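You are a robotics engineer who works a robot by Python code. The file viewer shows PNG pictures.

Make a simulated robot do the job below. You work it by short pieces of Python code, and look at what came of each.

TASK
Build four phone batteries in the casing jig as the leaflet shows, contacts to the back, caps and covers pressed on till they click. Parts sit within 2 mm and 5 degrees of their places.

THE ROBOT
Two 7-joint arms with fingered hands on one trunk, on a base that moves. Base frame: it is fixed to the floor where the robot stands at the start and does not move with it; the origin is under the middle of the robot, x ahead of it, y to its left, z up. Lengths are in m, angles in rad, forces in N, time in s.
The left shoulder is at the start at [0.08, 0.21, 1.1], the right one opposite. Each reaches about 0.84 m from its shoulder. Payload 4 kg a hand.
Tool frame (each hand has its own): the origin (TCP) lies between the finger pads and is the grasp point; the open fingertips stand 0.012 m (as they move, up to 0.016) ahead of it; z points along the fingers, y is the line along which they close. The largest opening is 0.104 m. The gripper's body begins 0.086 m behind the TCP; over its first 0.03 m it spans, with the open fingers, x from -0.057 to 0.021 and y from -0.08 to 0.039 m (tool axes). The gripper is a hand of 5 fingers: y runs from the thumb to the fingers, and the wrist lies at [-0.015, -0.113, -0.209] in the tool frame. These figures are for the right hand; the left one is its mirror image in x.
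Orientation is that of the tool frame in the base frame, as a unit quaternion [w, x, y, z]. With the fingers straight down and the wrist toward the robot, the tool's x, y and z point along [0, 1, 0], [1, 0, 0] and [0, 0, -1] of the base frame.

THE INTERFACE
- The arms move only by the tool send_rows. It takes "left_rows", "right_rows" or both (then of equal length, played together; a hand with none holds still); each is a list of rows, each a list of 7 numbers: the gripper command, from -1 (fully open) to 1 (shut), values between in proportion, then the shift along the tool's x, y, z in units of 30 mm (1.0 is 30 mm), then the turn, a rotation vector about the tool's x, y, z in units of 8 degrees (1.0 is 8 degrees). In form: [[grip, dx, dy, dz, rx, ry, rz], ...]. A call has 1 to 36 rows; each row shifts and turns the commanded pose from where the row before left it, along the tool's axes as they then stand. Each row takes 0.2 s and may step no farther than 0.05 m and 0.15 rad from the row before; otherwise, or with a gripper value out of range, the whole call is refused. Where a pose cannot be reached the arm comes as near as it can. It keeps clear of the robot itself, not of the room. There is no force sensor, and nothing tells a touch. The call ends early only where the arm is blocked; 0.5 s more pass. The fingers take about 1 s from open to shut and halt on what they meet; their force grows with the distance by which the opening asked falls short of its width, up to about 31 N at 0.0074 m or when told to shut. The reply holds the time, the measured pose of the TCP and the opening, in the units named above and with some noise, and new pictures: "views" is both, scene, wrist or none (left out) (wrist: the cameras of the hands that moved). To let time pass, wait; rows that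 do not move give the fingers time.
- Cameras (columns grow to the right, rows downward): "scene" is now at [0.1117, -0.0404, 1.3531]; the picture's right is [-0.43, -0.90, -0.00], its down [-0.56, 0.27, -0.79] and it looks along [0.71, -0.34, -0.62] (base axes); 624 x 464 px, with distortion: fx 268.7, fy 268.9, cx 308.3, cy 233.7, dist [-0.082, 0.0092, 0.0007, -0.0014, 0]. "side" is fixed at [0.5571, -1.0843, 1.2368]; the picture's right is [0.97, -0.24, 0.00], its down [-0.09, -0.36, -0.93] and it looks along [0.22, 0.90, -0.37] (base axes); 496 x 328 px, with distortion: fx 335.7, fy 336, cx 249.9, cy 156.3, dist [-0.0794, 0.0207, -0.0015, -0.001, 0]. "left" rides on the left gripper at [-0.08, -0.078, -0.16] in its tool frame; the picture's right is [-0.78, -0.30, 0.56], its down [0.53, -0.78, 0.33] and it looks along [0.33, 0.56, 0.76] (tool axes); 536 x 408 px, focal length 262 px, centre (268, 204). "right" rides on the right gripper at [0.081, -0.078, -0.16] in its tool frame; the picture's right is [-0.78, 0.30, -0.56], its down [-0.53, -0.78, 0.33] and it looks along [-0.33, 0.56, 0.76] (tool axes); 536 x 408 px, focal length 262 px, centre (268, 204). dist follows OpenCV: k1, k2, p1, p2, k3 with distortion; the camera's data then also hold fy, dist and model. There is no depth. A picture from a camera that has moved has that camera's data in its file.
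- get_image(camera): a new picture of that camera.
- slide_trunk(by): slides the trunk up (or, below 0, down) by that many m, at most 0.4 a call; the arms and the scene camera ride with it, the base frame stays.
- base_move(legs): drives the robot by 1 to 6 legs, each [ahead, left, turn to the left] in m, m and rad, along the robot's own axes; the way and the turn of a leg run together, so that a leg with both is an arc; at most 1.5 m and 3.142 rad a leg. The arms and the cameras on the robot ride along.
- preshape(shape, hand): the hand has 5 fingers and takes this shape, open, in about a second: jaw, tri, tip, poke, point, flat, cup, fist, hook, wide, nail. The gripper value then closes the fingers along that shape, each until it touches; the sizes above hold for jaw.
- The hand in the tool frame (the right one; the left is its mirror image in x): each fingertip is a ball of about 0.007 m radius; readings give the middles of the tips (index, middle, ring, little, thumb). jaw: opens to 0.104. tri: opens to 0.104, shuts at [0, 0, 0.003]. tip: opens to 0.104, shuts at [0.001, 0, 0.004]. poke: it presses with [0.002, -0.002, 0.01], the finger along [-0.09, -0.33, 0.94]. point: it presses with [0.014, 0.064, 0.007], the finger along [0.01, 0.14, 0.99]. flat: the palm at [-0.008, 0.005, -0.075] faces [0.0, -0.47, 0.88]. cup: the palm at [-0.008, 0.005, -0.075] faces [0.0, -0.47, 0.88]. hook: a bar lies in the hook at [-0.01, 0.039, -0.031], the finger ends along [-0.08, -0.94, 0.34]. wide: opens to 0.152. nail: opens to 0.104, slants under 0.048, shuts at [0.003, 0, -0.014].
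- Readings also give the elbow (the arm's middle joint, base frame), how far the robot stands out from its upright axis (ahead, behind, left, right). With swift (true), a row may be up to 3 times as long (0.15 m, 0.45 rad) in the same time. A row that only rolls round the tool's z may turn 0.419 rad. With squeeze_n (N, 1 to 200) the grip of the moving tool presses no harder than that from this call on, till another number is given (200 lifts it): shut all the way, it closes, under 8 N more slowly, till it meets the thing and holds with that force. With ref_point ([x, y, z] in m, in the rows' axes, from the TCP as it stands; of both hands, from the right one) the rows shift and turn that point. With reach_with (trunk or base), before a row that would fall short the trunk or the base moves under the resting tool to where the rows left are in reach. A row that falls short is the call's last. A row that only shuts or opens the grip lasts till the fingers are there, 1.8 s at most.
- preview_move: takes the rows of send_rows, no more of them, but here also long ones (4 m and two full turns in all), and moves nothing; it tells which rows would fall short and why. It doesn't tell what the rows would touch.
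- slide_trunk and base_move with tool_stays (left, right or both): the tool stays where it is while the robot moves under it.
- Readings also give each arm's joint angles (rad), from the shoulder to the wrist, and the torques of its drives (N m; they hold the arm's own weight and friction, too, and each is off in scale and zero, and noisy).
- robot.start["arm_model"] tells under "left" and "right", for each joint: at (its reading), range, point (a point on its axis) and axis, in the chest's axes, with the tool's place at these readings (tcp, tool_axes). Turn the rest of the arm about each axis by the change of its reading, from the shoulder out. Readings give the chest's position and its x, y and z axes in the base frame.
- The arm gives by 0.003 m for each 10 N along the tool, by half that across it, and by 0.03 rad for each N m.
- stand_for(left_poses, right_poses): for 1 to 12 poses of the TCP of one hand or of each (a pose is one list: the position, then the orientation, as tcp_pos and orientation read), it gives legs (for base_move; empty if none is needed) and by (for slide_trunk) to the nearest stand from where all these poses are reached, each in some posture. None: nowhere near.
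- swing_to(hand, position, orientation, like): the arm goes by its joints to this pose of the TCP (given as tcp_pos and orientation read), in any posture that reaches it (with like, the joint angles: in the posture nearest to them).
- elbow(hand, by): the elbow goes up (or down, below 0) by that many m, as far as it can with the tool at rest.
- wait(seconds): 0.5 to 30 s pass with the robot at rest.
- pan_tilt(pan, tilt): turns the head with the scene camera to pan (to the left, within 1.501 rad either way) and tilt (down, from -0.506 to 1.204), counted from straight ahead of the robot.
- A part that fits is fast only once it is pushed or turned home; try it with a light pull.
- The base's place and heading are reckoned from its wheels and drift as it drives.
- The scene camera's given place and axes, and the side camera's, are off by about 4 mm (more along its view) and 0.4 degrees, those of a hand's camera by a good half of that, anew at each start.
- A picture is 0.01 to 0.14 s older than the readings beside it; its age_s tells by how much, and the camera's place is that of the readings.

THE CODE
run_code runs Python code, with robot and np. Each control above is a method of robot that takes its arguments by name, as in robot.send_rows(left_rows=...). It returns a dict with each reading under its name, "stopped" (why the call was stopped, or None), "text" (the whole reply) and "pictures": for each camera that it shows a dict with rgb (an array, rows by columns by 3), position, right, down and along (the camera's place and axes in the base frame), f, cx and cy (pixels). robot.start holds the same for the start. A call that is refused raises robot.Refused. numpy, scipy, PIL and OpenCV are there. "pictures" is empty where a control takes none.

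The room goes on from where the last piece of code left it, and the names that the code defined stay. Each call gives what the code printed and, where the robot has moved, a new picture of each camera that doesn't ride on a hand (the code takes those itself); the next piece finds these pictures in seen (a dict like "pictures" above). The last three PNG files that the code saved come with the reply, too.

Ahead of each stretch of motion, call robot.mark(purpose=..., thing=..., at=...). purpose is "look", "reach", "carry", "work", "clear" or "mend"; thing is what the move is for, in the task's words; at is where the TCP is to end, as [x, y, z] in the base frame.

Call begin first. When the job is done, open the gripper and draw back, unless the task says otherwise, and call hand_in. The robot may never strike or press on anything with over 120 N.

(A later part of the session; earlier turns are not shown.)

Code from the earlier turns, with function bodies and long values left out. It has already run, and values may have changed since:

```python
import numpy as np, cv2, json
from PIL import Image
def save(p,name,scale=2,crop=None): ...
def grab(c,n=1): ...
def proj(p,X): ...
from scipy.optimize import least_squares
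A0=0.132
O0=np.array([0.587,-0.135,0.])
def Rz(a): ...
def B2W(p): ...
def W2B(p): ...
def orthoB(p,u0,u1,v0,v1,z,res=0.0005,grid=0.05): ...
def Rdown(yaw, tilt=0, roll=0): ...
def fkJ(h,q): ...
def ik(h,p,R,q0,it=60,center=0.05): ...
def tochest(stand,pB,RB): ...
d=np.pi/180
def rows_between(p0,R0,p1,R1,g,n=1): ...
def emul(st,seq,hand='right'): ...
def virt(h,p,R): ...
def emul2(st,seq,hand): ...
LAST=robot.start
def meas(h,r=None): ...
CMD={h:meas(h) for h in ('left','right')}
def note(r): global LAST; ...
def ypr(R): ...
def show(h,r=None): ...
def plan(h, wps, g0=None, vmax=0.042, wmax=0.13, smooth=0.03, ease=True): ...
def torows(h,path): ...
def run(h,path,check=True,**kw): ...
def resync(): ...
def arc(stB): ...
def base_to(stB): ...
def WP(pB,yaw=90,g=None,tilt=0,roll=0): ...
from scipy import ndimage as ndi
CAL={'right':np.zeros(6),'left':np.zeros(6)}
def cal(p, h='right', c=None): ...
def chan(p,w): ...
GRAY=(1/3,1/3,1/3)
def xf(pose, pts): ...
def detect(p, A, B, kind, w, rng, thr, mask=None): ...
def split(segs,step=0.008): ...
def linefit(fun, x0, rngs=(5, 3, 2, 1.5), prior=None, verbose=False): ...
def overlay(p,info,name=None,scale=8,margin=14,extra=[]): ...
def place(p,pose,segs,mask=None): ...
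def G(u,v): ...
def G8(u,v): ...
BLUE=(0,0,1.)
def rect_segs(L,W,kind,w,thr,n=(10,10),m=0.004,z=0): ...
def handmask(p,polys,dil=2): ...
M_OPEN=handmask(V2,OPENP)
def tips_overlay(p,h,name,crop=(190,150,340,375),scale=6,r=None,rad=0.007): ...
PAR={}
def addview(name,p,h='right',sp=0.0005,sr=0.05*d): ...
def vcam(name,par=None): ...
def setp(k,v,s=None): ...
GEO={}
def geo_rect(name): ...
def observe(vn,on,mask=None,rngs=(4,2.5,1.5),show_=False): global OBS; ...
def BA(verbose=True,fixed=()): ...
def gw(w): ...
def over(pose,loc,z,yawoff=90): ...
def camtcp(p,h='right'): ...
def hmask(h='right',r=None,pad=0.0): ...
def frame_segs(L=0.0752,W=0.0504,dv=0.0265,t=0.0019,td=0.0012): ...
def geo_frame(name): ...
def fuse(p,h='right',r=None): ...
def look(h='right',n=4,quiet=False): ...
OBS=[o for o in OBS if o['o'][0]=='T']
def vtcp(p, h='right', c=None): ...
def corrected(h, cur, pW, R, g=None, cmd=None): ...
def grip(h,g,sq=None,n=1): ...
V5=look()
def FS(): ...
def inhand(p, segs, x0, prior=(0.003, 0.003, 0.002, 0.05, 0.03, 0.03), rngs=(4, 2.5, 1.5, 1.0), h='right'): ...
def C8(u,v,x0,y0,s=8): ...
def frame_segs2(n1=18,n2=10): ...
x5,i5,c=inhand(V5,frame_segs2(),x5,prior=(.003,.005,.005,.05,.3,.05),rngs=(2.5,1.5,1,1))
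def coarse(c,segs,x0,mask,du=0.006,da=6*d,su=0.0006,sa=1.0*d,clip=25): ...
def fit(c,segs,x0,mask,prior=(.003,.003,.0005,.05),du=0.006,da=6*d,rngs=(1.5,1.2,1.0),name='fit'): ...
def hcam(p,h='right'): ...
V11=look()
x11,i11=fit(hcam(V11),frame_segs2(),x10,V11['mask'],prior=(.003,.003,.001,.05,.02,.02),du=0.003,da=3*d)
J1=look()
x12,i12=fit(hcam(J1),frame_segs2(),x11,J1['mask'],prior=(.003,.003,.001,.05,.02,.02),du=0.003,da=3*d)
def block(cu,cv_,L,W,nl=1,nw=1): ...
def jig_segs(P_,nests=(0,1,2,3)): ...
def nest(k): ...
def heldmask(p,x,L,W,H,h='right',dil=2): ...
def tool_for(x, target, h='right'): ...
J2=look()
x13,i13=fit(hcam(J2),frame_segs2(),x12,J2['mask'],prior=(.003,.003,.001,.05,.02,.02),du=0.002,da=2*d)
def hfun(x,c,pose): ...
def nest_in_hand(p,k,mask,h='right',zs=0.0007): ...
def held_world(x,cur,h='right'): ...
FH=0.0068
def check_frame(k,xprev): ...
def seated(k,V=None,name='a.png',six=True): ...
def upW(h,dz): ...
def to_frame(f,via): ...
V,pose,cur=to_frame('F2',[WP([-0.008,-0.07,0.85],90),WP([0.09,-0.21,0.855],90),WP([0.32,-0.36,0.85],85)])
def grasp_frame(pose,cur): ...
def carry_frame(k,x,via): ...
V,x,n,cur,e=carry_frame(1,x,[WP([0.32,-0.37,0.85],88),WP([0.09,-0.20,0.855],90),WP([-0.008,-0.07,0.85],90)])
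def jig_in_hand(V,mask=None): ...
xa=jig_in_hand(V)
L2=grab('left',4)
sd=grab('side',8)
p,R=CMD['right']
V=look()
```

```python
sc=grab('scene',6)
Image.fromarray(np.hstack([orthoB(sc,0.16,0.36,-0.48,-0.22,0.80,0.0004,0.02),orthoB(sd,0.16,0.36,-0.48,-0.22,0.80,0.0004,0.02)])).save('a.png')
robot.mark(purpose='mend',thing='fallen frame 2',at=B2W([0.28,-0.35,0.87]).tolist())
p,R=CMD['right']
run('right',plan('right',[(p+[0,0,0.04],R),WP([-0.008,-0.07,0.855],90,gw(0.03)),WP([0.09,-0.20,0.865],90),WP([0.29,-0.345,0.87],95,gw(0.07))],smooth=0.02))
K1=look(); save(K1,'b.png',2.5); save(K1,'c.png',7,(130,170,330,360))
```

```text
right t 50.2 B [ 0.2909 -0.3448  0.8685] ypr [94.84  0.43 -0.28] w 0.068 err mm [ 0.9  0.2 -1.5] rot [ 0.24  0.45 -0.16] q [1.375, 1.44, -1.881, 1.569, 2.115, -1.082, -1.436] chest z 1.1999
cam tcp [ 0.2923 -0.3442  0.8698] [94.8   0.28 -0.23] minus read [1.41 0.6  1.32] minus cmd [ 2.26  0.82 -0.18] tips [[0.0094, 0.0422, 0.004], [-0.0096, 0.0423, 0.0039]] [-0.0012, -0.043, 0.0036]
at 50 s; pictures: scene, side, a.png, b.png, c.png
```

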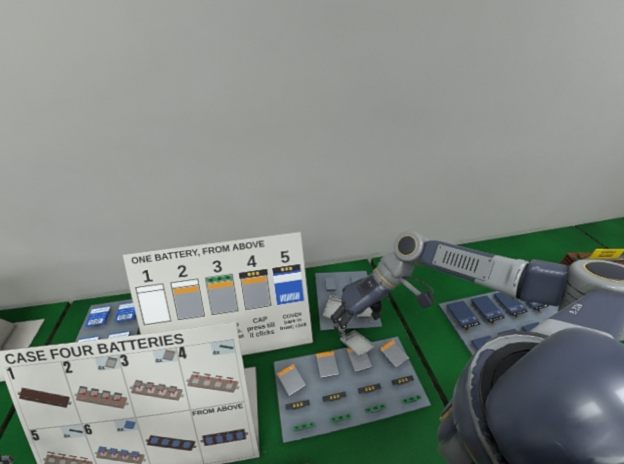

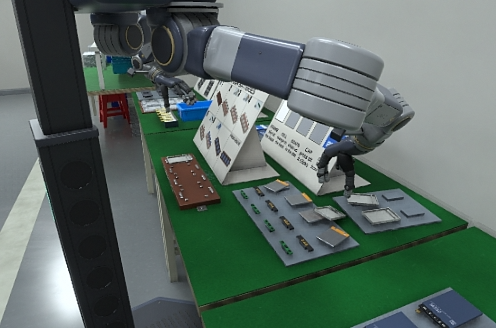

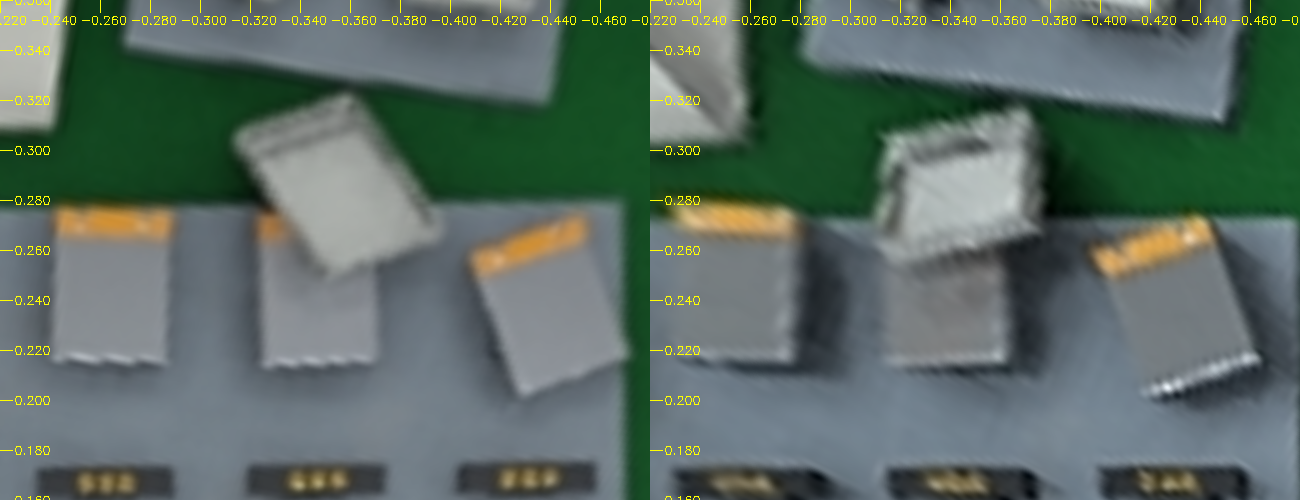

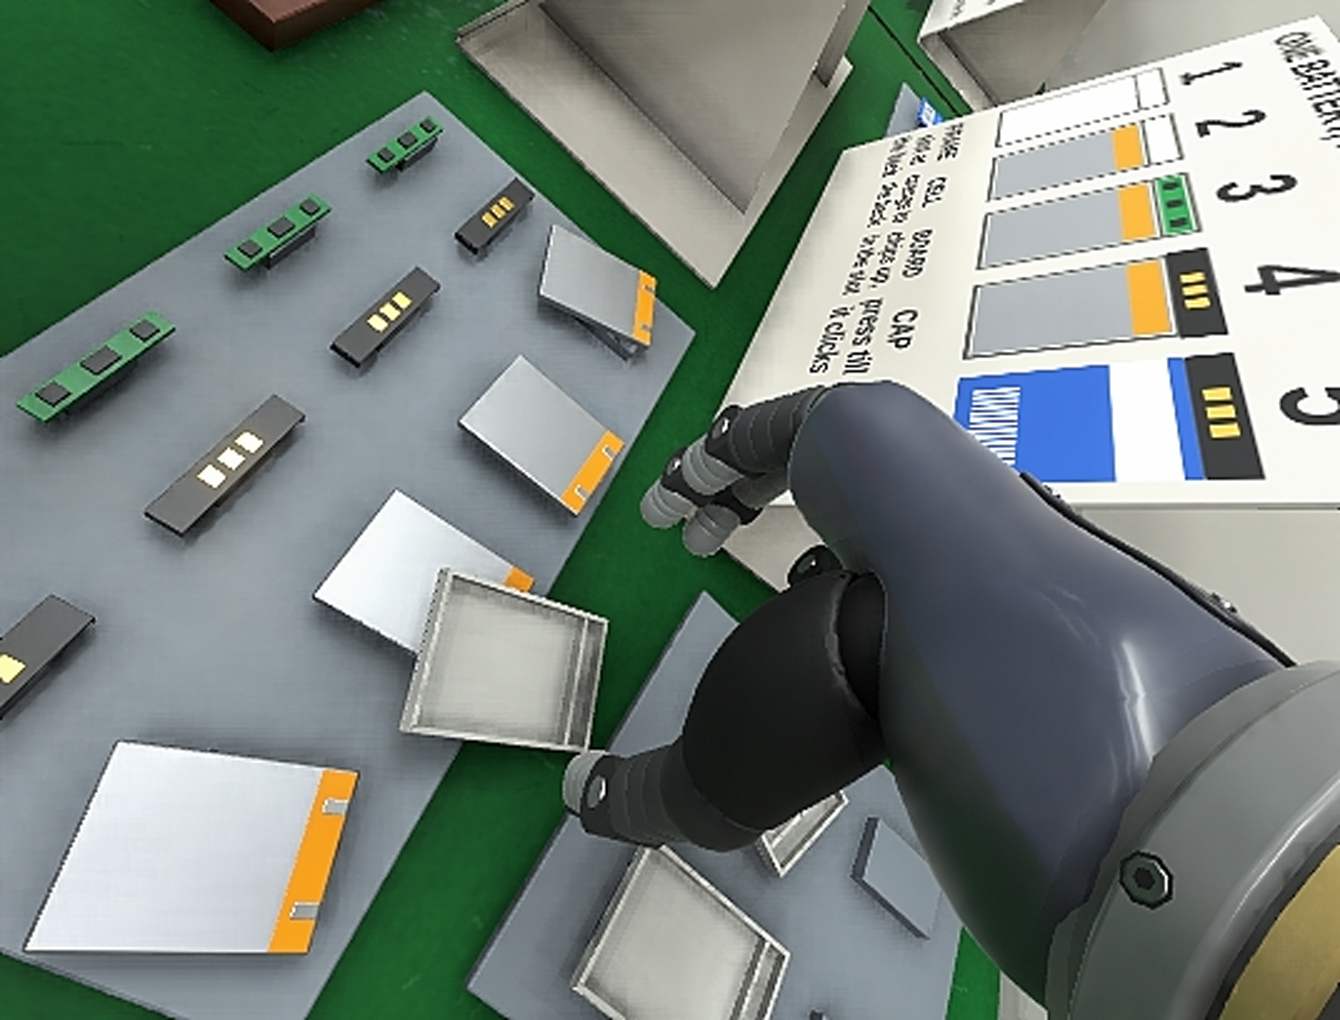

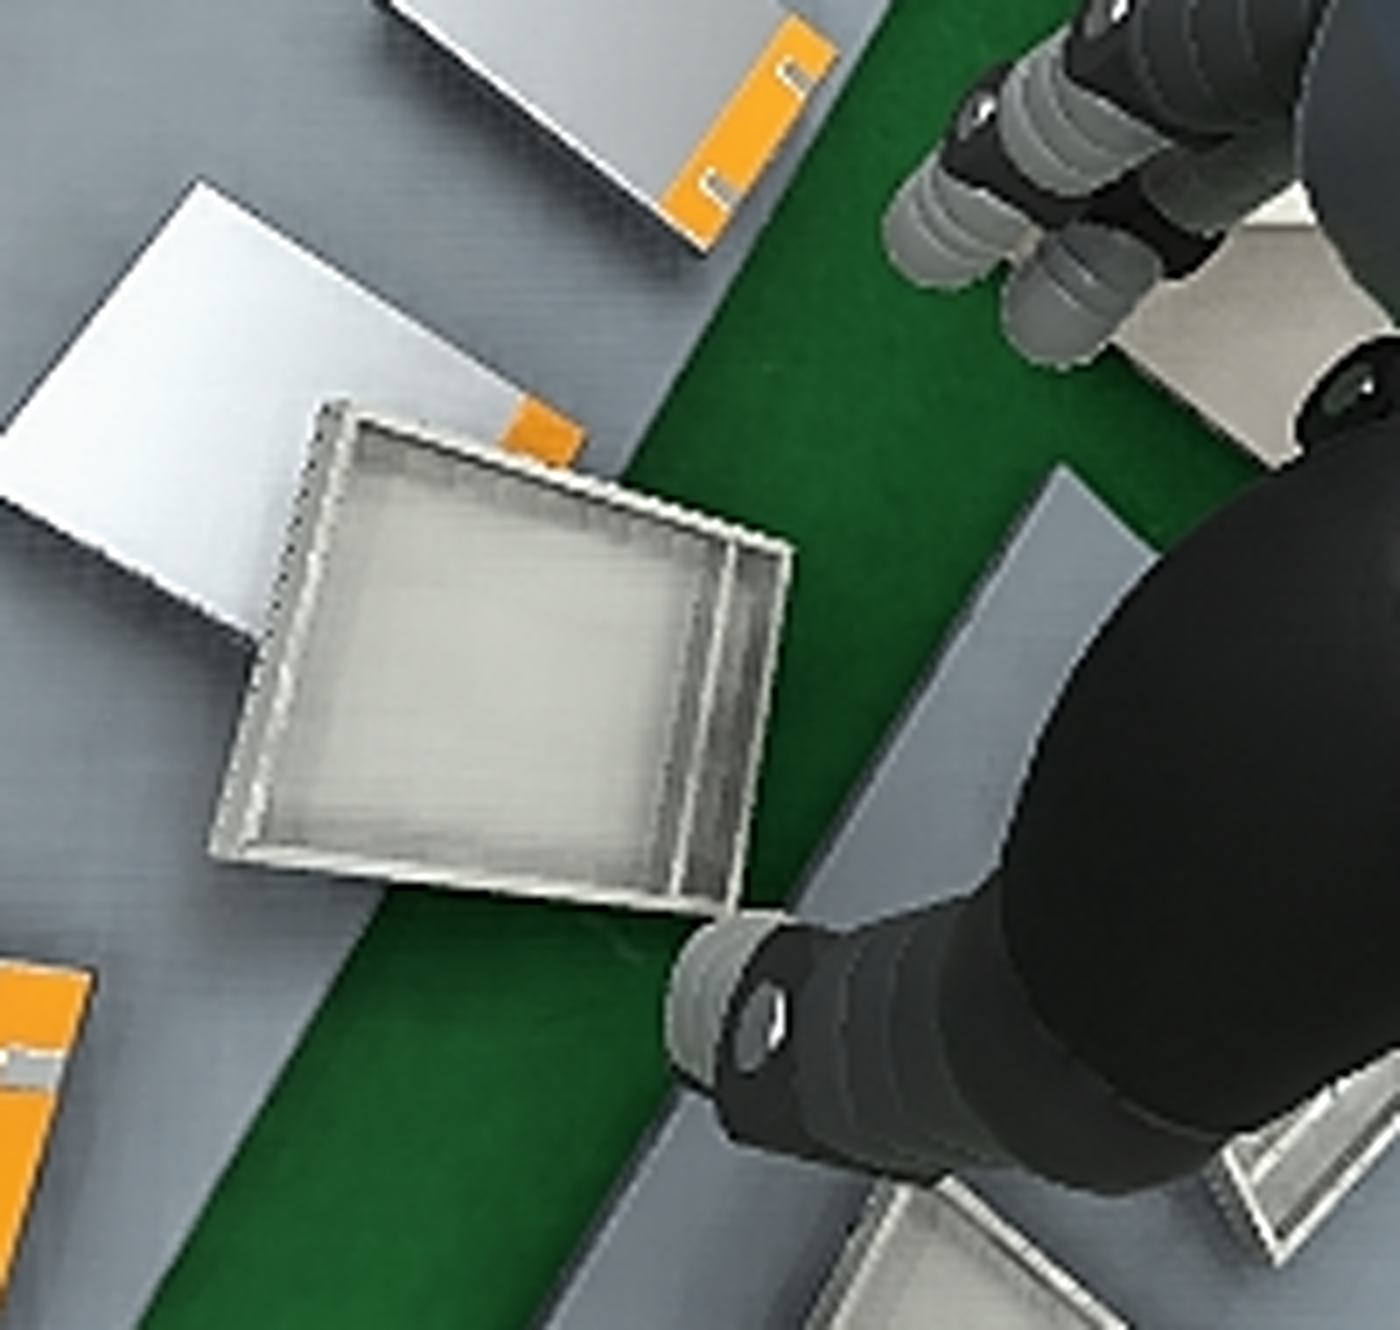

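```python
c=cal(K1); l,w_=PAR['FL']/2,PAR['FW']/2
loc=np.array([[-l,w_,0],[l,w_,0],[l,-w_,0],[-l,-w_,0]]); uv=np.array([C8(u,v,130,170,7) for u,v in ((350,412),(788,552),(735,910),(252,852))])
s=least_squares(lambda x:(proj(c,xf(x,loc))-uv).ravel(),[0.285,-0.35,0.803,20*d,0,20*d]); print(s.x*[1e3,1e3,1e3,1/d,1/d,1/d],s.fun.round(2))
xk,ik_=fit(c,frame_segs2(),s.x,ndi.binary_erosion(K1['mask'],iterations=2),prior=(.003,.003,.003,.05,.1,.1),du=0,rngs=(1.2,1,1),name='fallen')
overlay(K1,ik_,'a.png',scale=9)
print('bottom corners',W2B(xf(xk,[[a*.0384,b*.0259,-FH] for a,b in((-1,1),(1,1),(1,-1),(-1,-1))])).round(4))
print('top corners',W2B(xf(xk,[[a*.0384,b*.0259,0] for a,b in((-1,1),(1,1),(1,-1),(-1,-1))])).round(4))
Image.fromarray(orthoB(c,0.09,0.34,-0.48,-0.12,0.798,0.00025,0.02)).save('b.png')
save(K1,'c.png',7,(0,60,200,250))
```

```text
[ 281.5642078  -350.53679143  801.41000687   22.55193924   -1.65483767   18.76176972] [ 0.26  0.05 -0.25 -0.02  0.25 -0.05 -0.25  0.  ]
fallen [ 280.71 -351.23  803.22   22.42   -0.34   20.05] sd [0.06 0.07 0.21 0.06 0.21 0.11] 122 / 122 0.162
bottom corners [[ 0.2357 -0.3419  0.8123]
 [ 0.3024 -0.3127  0.7878]
 [ 0.321  -0.3606  0.7813]
 [ 0.2543 -0.3898  0.8058]]
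top corners [[ 0.2381 -0.3419  0.8187]
 [ 0.3047 -0.3127  0.7942]
 [ 0.3233 -0.3606  0.7877]
 [ 0.2567 -0.3898  0.8122]]
at 50 s; pictures: a.png, b.png, c.png
```

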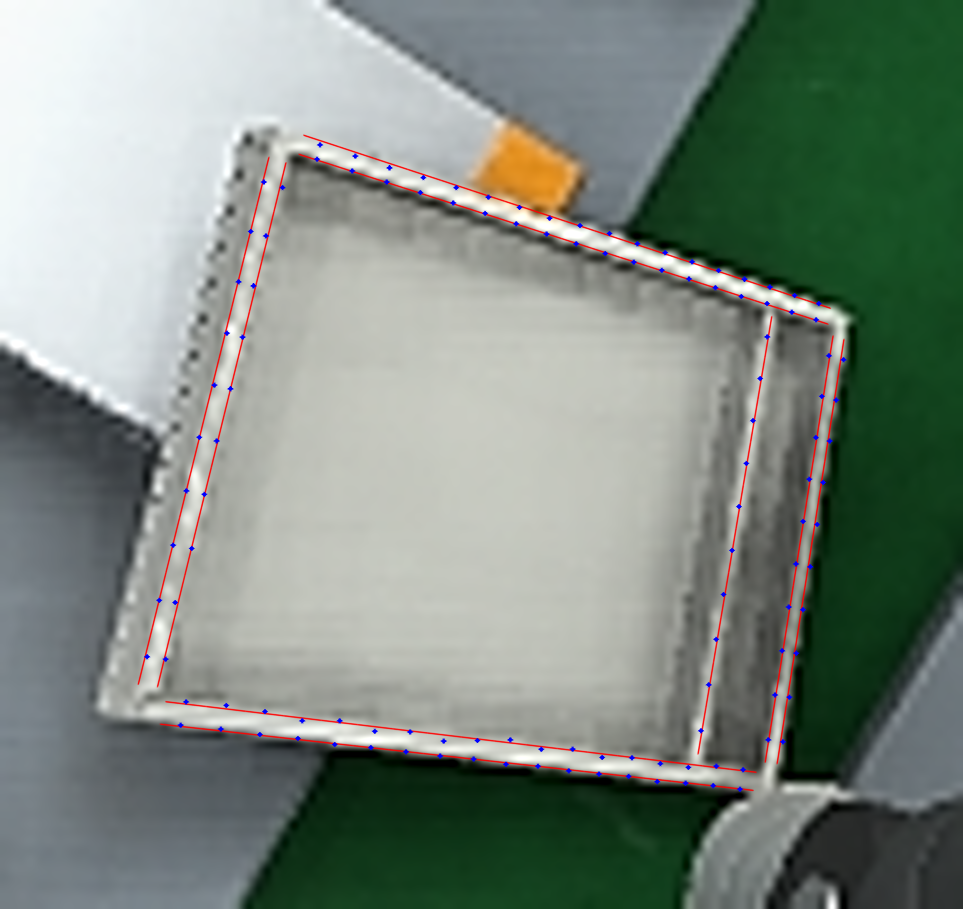

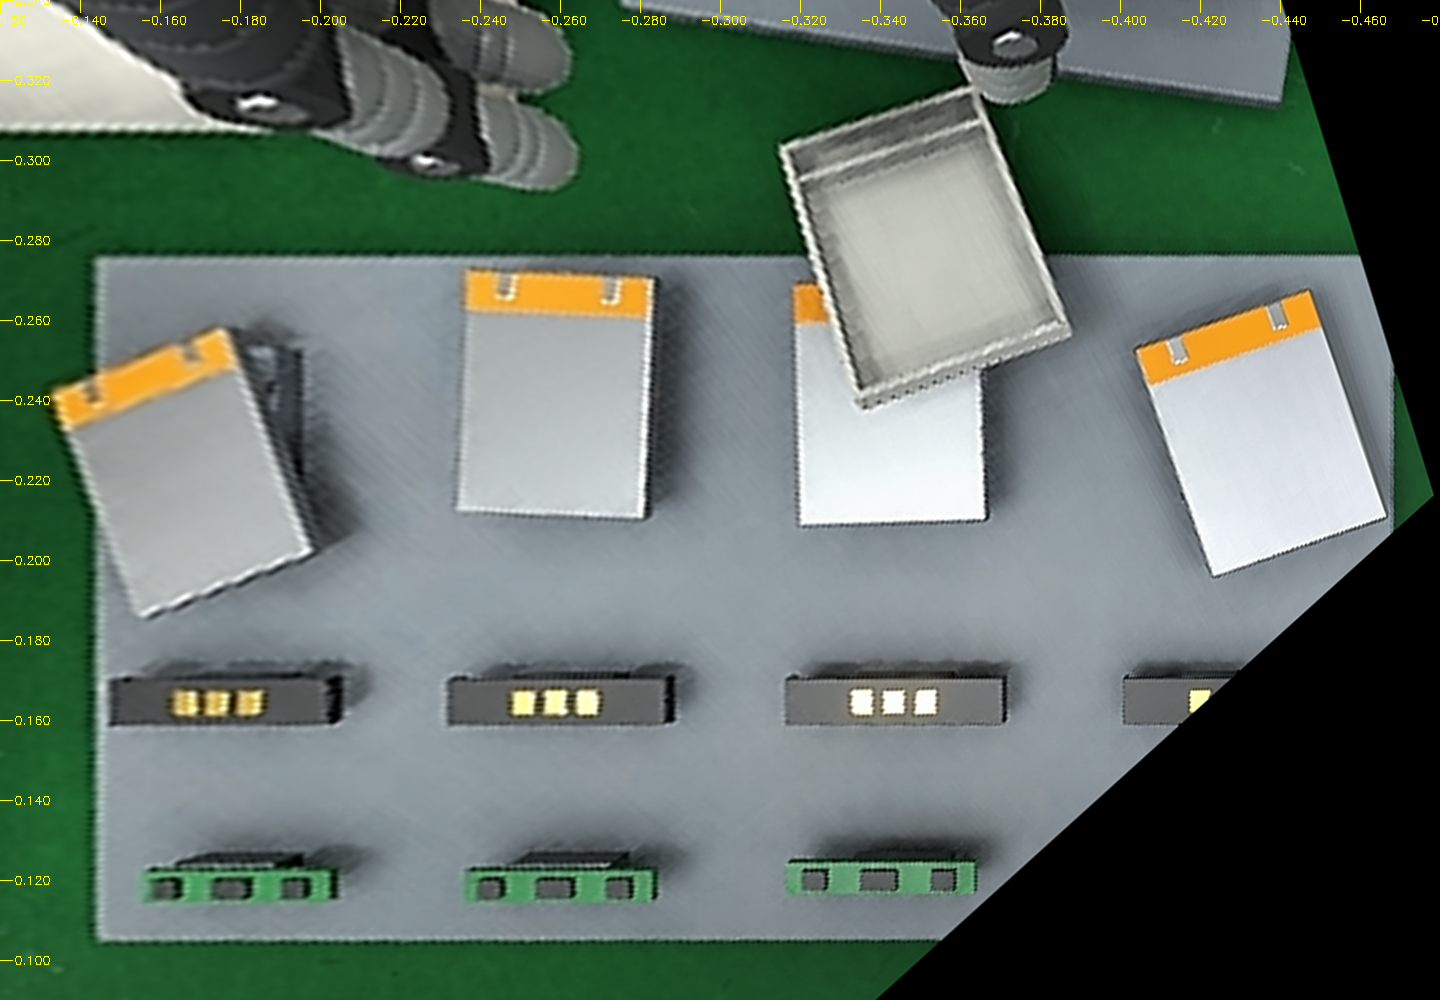

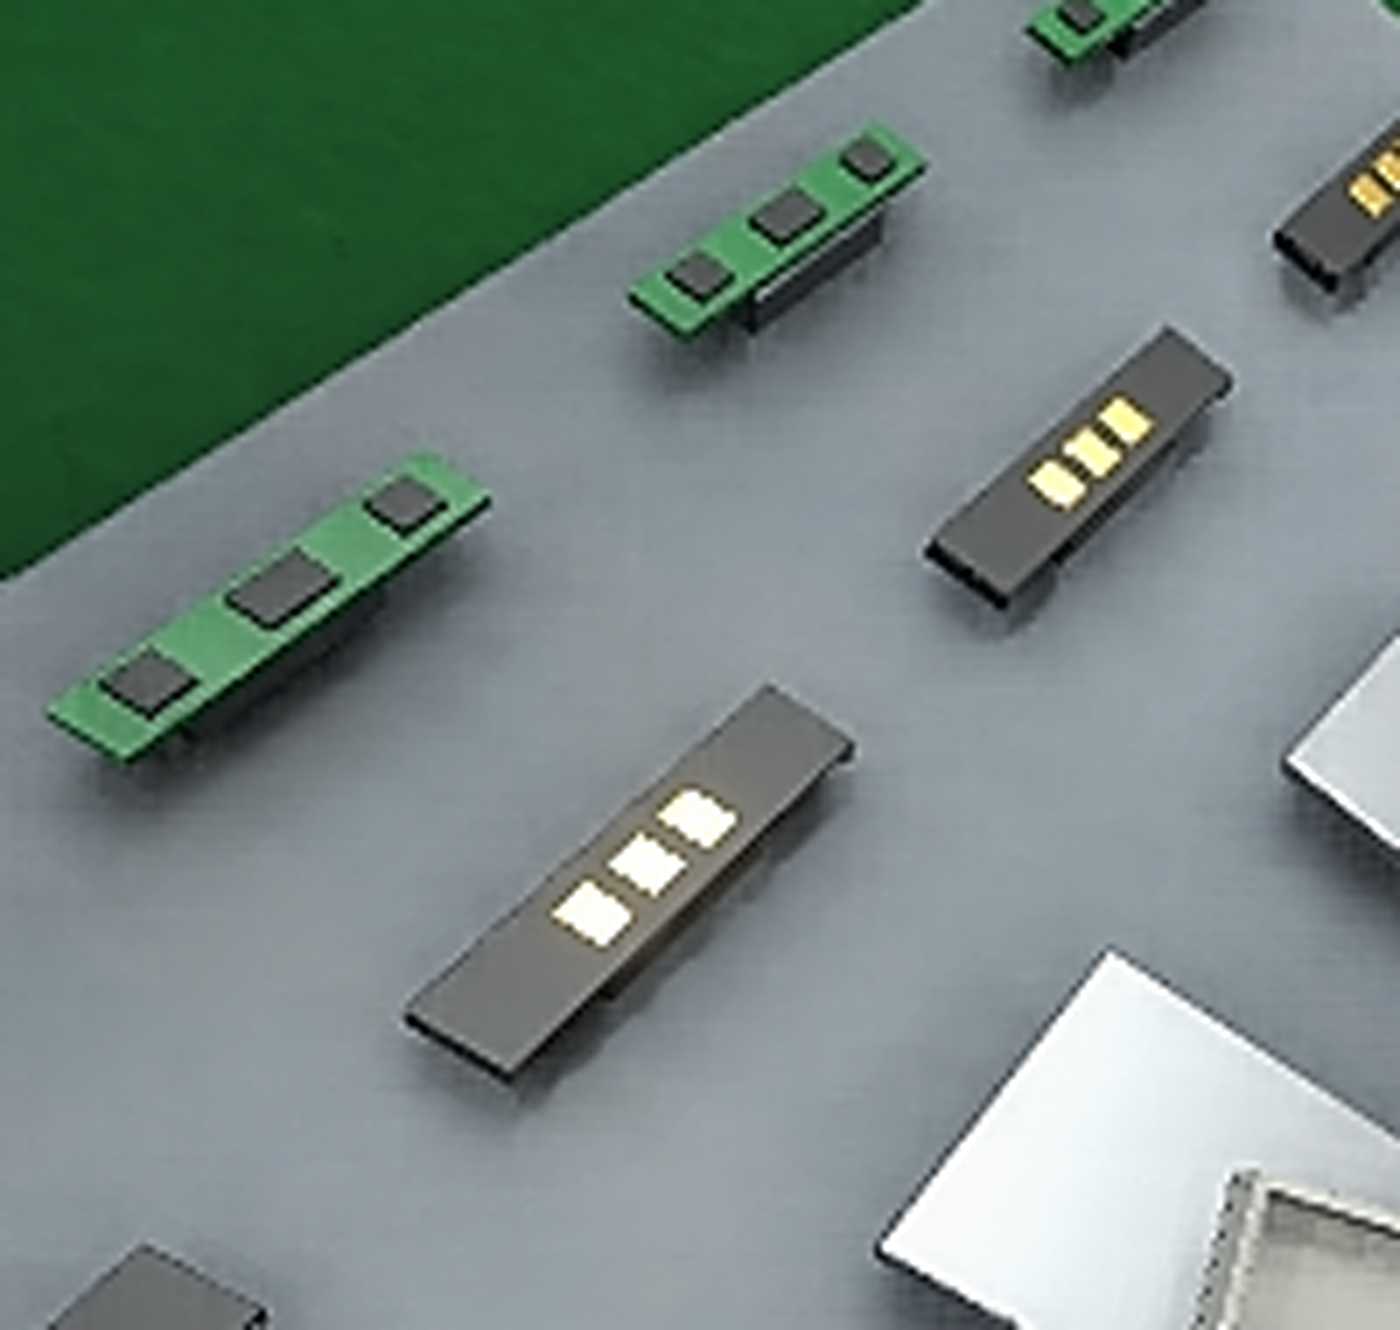

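```python
ORG=(1.,0,-1.); RED=(1.,0,0)
def cell_segs(L,W,b,n1=8,n2=7):
    l,w=L/2,W/2; m=0.002; e=l-b
    return split([([-l+m,-w,0],[e-m,-w,0],'+',GRAY,5,n1),([e-m,w,0],[-l+m,w,0],'+',GRAY,5,n1),([-l,w-m,0],[-l,-w+m,0],'+',GRAY,5,n2),
      ([e+.001,-w,0],[l-.001,-w,0],'+',RED,10,2),([l-.001,w,0],[e+.001,w,0],'+',RED,10,2),([e,w-m,0],[e,-w+m,0],'-',BLUE,10,n2),
      ([l,-0.009,0],[l,0.009,0],'+',RED,10,3),([l,-w+.001,0],[l,-0.017,0],'+',RED,10,1),([l,0.017,0],[l,w-.001,0],'+',RED,10,1)])
for k,v in dict(Cz=0.799,CL=0.0605,CW=0.0465,Cb=0.0105).items(): setp(k,v)
def geo_cell(name): return lambda P_:([P_[name,'u'],P_[name,'v'],P_['Cz'],P_[name,'a']],cell_segs(P_['CL'],P_['CW'],P_['Cb']))
for n_,v_ in dict(C1=(0.222,-0.1655,21*d),C2=(0.2415,-0.259,-2.5*d),C3=(0.2398,-0.3425,1.5*d),C4=(0.2318,-0.435,19*d)).items():
    for k,v in zip('uva',v_): setp((n_,k),v)
    GEO[n_]=geo_cell(n_)
addview('k1',K1)
pts=xf(xk,[[a*.0385,b*.026,z] for a in(1,-1) for b in(1,-1) for z in(0,-.007)]); m=np.zeros((408,536),np.uint8); cv2.fillConvexPoly(m,cv2.convexHull(np.round(proj(c,pts)).astype(np.int32)),1)
MK=ndi.binary_dilation(m>0,iterations=2)|K1['mask']
setp(('TC','u'),0.1925); setp(('TC','L'),0.179); setp(('TC','v'),-0.2995)
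OBS=[o for o in OBS if o['o']!='TC']
ims=[]
for on in ('C1','C2','C3','C4','TC','F3','TF'):
    p,info=observe('k1',on,MK,rngs=(3,2,1.2,1))
    if on[0]=='C': ims.append(cv2.resize(overlay(p,info,scale=5),(400,400)))
for on in ('C1','C2','TC'): p,info=observe('v2',on,M_OPEN,rngs=(3,2,1.2,1))
for on in ('C4','TC'): p,info=observe('v1',on,M_OPEN,rngs=(3,2,1.2,1))
Image.fromarray(np.hstack(ims)).save('a.png')
SD=BA(False); print({k:round(PAR[k]*1e3,2) for k in ('Fz','Tz','Cz','Jz','FL','FW','Ft','Fd','CL','CW','Cb','Jp')},CAL['right']*[1e3,1e3,1e3,1/d,1/d,1/d],[round(PAR['k1',i]*1e3,2) for i in range(3)])
for n_ in ('C1','C2','C3','C4'): print(n_,np.array(GEO[n_](PAR)[0])*[1e3,1e3,1e3,1/d])
xk,ik_=fit(vcam('k1'),frame_segs2(),xk,ndi.binary_erosion(K1['mask'],iterations=2),prior=(.003,.003,.003,.05,.1,.1),du=0,rngs=(1.2,1,1),name='fallen')
def boxdist(X,pose,L,W,H):
    q=Rz(-pose[3])@(W2B(X)-np.array(pose[:3])); q[2]+=H/2; return np.linalg.norm(np.maximum(np.abs(q)-[L/2,W/2,H/2],0))
for lx in (-0.009,-0.007,-0.005,-0.003,-0.001):
    for dep in (0.002,0.003):
        out=[]
        for yy in (0.031,0.037):
            for dx in (-0.009,0.009):
                X=xf(xk,[lx+dx,yy,-dep]); out.append(round((boxdist(X,GEO['C3'](PAR)[0],PAR['CL'],PAR['CW'],0.005)-0.007)*1e3,1))
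        print(lx,dep,out,W2B(xf(xk,[lx,-0.037,-0.0035])).round(4))
```

```text
k1 C1 37 39 0.152 [-0.14  0.19 -0.96 -0.06]
k1 C2 33 39 0.094 [ 0.11  1.06 -2.34  0.2 ]
k1 C3 22 39 0.024 [ 0.01  1.15 -3.35  0.14]
k1 C4 32 39 0.125 [ 0.13 -0.19 -4.06 -0.03]
k1 TC 23 40 0.111 [-3.23 -1.04  0.66 -0.07]
k1 F3 15 57 0.039 [-1.12 -1.74  1.01 -0.13]
k1 TF 7 40 0.031 [-0.59  0.09  0.82  0.08]
v2 C1 27 39 0.1 [ 0.14  1.14 -1.36  0.01]
v2 C2 26 39 0.1 [-0.85  2.59 -3.05  0.05]
v2 TC 7 40 0.289 [-0.82 -0.52 -0.07  0.85]
v1 C4 39 39 0.074 [  0.89   2.26 -10.56   0.25]
v1 TC 15 40 0.032 [-2.51  0.68 -0.07 -0.08]
{'Fz': np.float64(800.32), 'Tz': np.float64(785.77), 'Cz': np.float64(797.78), 'Jz': np.float64(801.09), 'FL': np.float64(74.98), 'FW': np.float64(50.05), 'Ft': np.float64(1.83), 'Fd': np.float64(26.66), 'CL': np.float64(59.53), 'CW': np.float64(45.9), 'Cb': np.float64(9.95), 'Jp': np.float64(85.06)} [-2.57869021  1.95620827  0.98941391 -0.19153615  0.11335671  0.19145132] [np.float64(0.32), np.float64(0.86), np.float64(-0.36)]
C1 [ 222.39312627 -165.95222688  797.77660402   21.02140369]
C2 [ 241.99401956 -258.58399337  797.77660402   -2.14590562]
C3 [ 240.55222723 -341.41741473  797.77660402    1.75327311]
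C4 [ 233.11417208 -433.87883632  797.77660402   19.21211309]
fallen [ 280.79 -350.3   802.38   22.3    -0.03   18.19] sd [0.06 0.07 0.21 0.07 0.23 0.1 ] 106 / 122 0.149
-0.009 0.002 [np.float64(4.6), np.float64(-0.6), np.float64(5.3), np.float64(0.2)] [ 0.2851 -0.388   0.7973]
-0.009 0.003 [np.float64(3.6), np.float64(-1.6), np.float64(4.3), np.float64(-0.7)] [ 0.2851 -0.388   0.7973]
-0.007 0.002 [np.float64(4.0), np.float64(-1.1), np.float64(4.7), np.float64(-0.1)] [ 0.2869 -0.3872  0.7967]
-0.007 0.003 [np.float64(3.0), np.float64(-2.1), np.float64(3.7), np.float64(-1.0)] [ 0.2869 -0.3872  0.7967]
-0.005 0.002 [np.float64(3.4), np.float64(-1.1), np.float64(4.1), np.float64(-0.3)] [ 0.2886 -0.3864  0.7961]
-0.005 0.003 [np.float64(2.5), np.float64(-2.1), np.float64(3.2), np.float64(-1.2)] [ 0.2886 -0.3864  0.7961]
-0.003 0.002 [np.float64(2.8), np.float64(-0.5), np.float64(3.5), np.float64(-0.0)] [ 0.2904 -0.3857  0.7956]
-0.003 0.003 [np.float64(1.9), np.float64(-1.3), np.float64(2.6), np.float64(-0.8)] [ 0.2904 -0.3857  0.7956]
-0.001 0.002 [np.float64(2.3), np.float64(0.6), np.float64(3.0), np.float64(0.8)] [ 0.2922 -0.3849  0.795 ]
-0.001 0.003 [np.float64(1.3), np.float64(-0.2), np.float64(2.0), np.float64(0.1)] [ 0.2922 -0.3849  0.795 ]
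at 50 s; pictures: a.png
```

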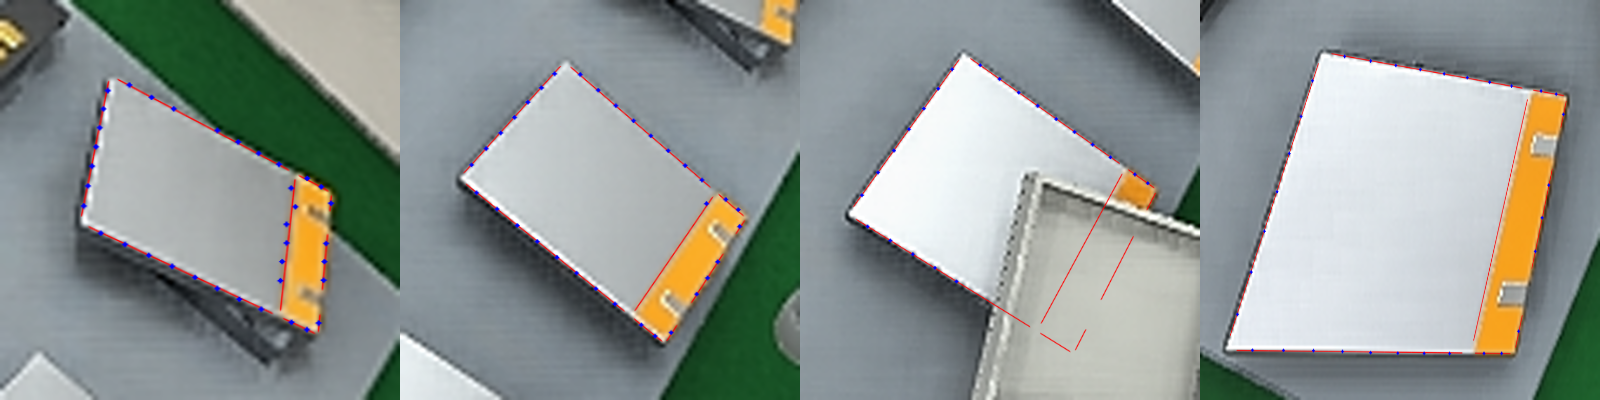

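```python
VT=V
FIX=[('calright',i) for i in range(6)]
jig_in_hand(VT)
for nm,V_,x_ in (('slid',V5,x5),('good',V11,x11),('good',J1,x12),('good',J2,x13)):
    fit(hcam(V_),frame_segs2(),x_[:4],V_['mask'],prior=(.003,.003,.003,.05),du=0.002,da=1*d,name=nm)
def pose6(x): return cv2.Rodrigues(np.array([x[4],x[5],0.]))[0]@Rz(x[3])
def tool_at(x,loc):
    M=pose6(x); return B2W(np.array(x[:3])+M@loc),Rz(A0)@M@Rdown(90*d)
xk[5]=19*d
pW,R=tool_at(xk,[-0.001,0.0012,0.025])
print(W2B(pW),ypr(R))
run('right',plan('right',[(pW,R,gw(0.064))],vmax=0.03))
K2=look(); save(K2,'b.png',7,(150,170,330,350))
xh,ih=fit(hcam(K2),frame_segs2(),[0.001,-0.0012,-0.025,0,0,0],ndi.binary_erosion(K2['mask'],iterations=2),prior=(.003,.003,.003,.05,.05,.05),du=0.005,da=3*d,name='fallen'); overlay(K2,ih,'a.png')
```

```text
jig in hand [  6.1  -45.77  -6.84   0.44] sd [0.04 0.04 0.1  0.02] 46 / 128 0.148
slid [ 5.25 -0.79 -5.03  1.44] sd [0.04 0.06 0.12 0.05] 46 / 122 0.065
good [ 5.45 -1.99 -1.22  0.42] sd [0.05 0.07 0.17 0.08] 40 / 122 0.114
good [ 5.93 -2.01 -2.13  0.26] sd [0.06 0.09 0.2  0.09] 39 / 122 0.138
good [ 6.01 -1.83 -2.01  0.54] sd [0.04 0.06 0.13 0.06] 40 / 122 0.089
[ 0.2876239  -0.3495575   0.82646872] [113.44586712  17.54301736  -7.41445559]
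right t 52.1 B [ 0.2896 -0.3509  0.8261] ypr [113.64  17.33  -7.4 ] w 0.063 err mm [ 2.  -1.3 -0.4] rot [ 0.07 -0.2   0.2 ] q [1.033, 1.311, -1.906, 1.026, 2.25, -1.555, -1.723] chest z 1.1982
cam tcp [ 0.2886 -0.3497  0.8257] [113.72  17.39  -7.46] minus read [-1.09  1.13 -0.4 ] minus cmd [ 0.93 -0.19 -0.77] tips [[0.0095, 0.0389, 0.0034], [-0.0082, 0.0389, 0.0037]] [0.0, -0.0406, 0.0025]
fallen [  0.8    0.21 -26.52  -0.01   0.07   1.13] sd [0.07 0.09 0.24 0.05 0.18 0.12] 75 / 122 0.082
at 52 s; pictures: scene, side, b.png, a.png
```

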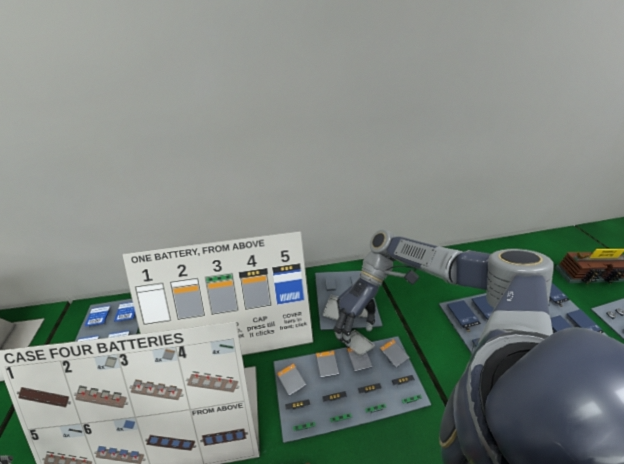

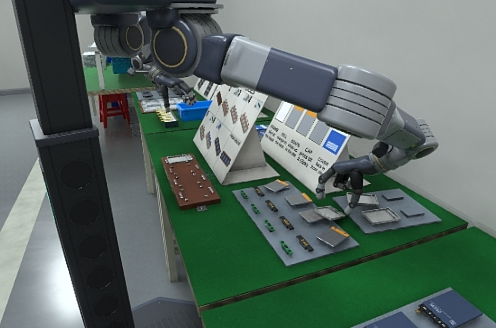

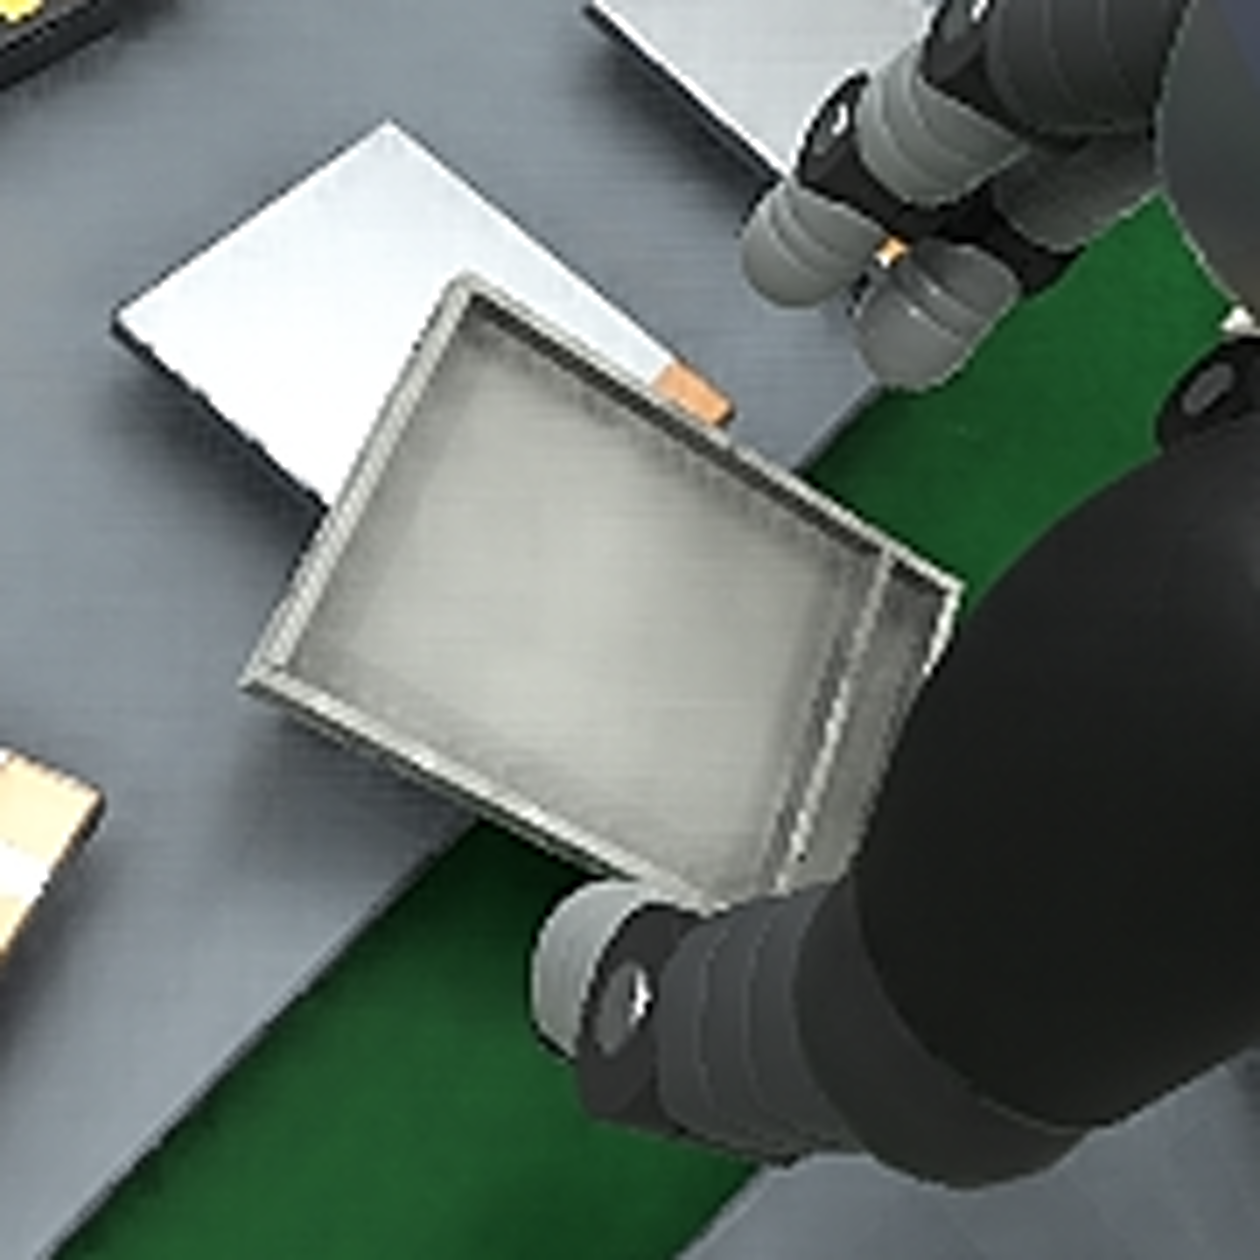

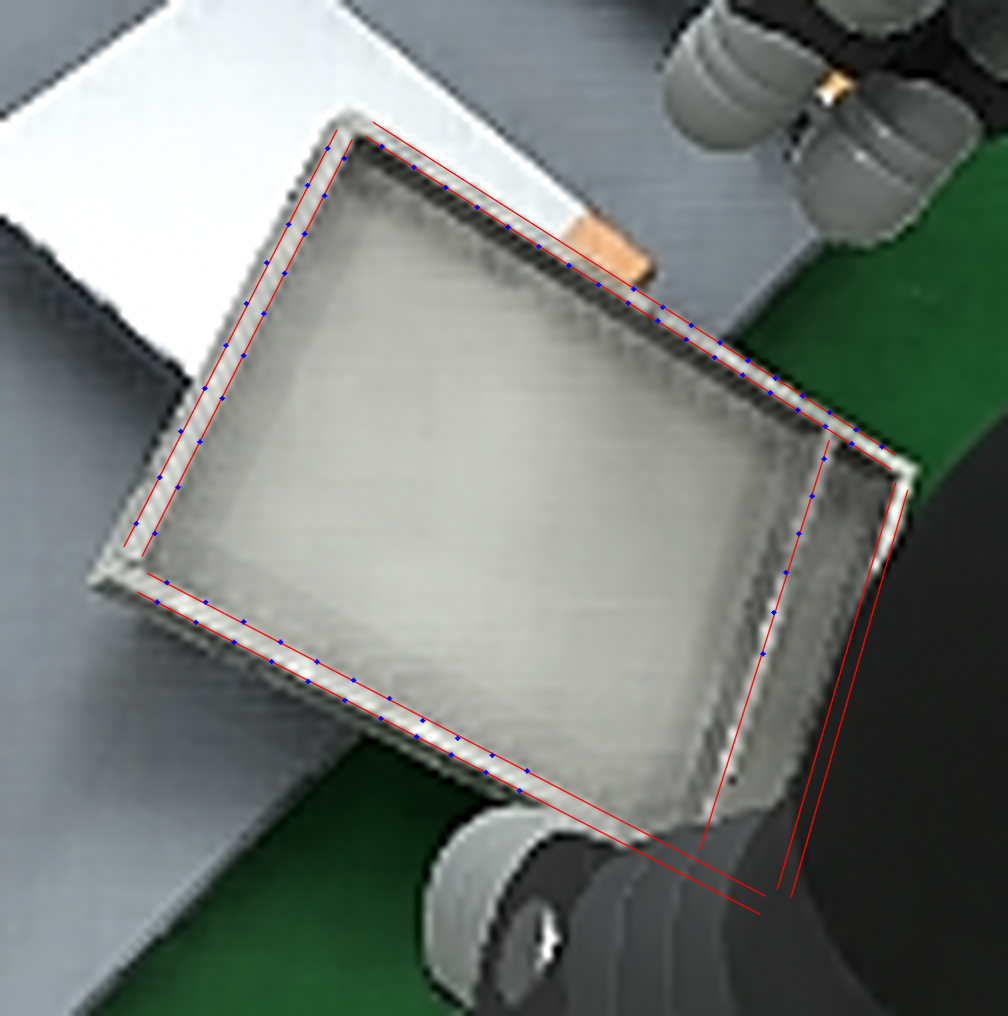

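```python
def six(x): return np.r_[x,0,0] if len(x)==4 else np.array(x,float)
def rel_move(xnow,xdes,h='right'):
    # new command so that a fixed thing, now at xnow in hand axes, comes to lie at xdes
    xn,xd=six(xnow),six(xdes); D=Rdown((90 if h=='right' else -90)*d); pc,Rc=CMD[h]
    Hw=Rc@D.T; M=pose6(xn)@pose6(xd).T; t=xn[:3]-M@xd[:3]
    return pc+Hw@t,Hw@M@D
pW,R=rel_move(xh,[0.0005,-0.0008,-0.0002,0,-1.9*d,0])
run('right',plan('right',[(pW,R,gw(0.062))],vmax=0.009))
K3=look(); mk=hmask(pad=-0.0005)
xh,ih=fit(hcam(K3),frame_segs2(),[0.0005,-0.0008,-0.0002,0,-1.9*d,0],mk,prior=(.003,.003,.002,.05,.015,.015),du=0.004,da=3*d,name='fallen'); overlay(K3,ih,'a.png',margin=22)
```

```text
right t 53.3 B [ 0.2789 -0.3492  0.7998] ypr [113.85  18.67  -9.63] w 0.0611 err mm [-0.1 -0.7 -1.9] rot [0.17 0.08 0.19] q [1.023, 1.253, -1.937, 0.967, 2.26, -1.553, -1.768] chest z 1.1978
cam tcp [ 0.2793 -0.3488  0.8002] [113.84  18.66  -9.43] minus read [0.48 0.44 0.41] minus cmd [ 0.37 -0.26 -1.44] tips [[0.0087, 0.0386, 0.0045], [-0.0086, 0.0378, 0.0034]] [-0.0005, -0.0388, 0.0034]
fallen [ 1.42 -2.18  2.01 -0.07 -2.61 -0.23] sd [0.21 0.38 0.88 0.15 0.56 0.28] 59 / 122 0.114
at 53 s; pictures: scene, side, a.png
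```

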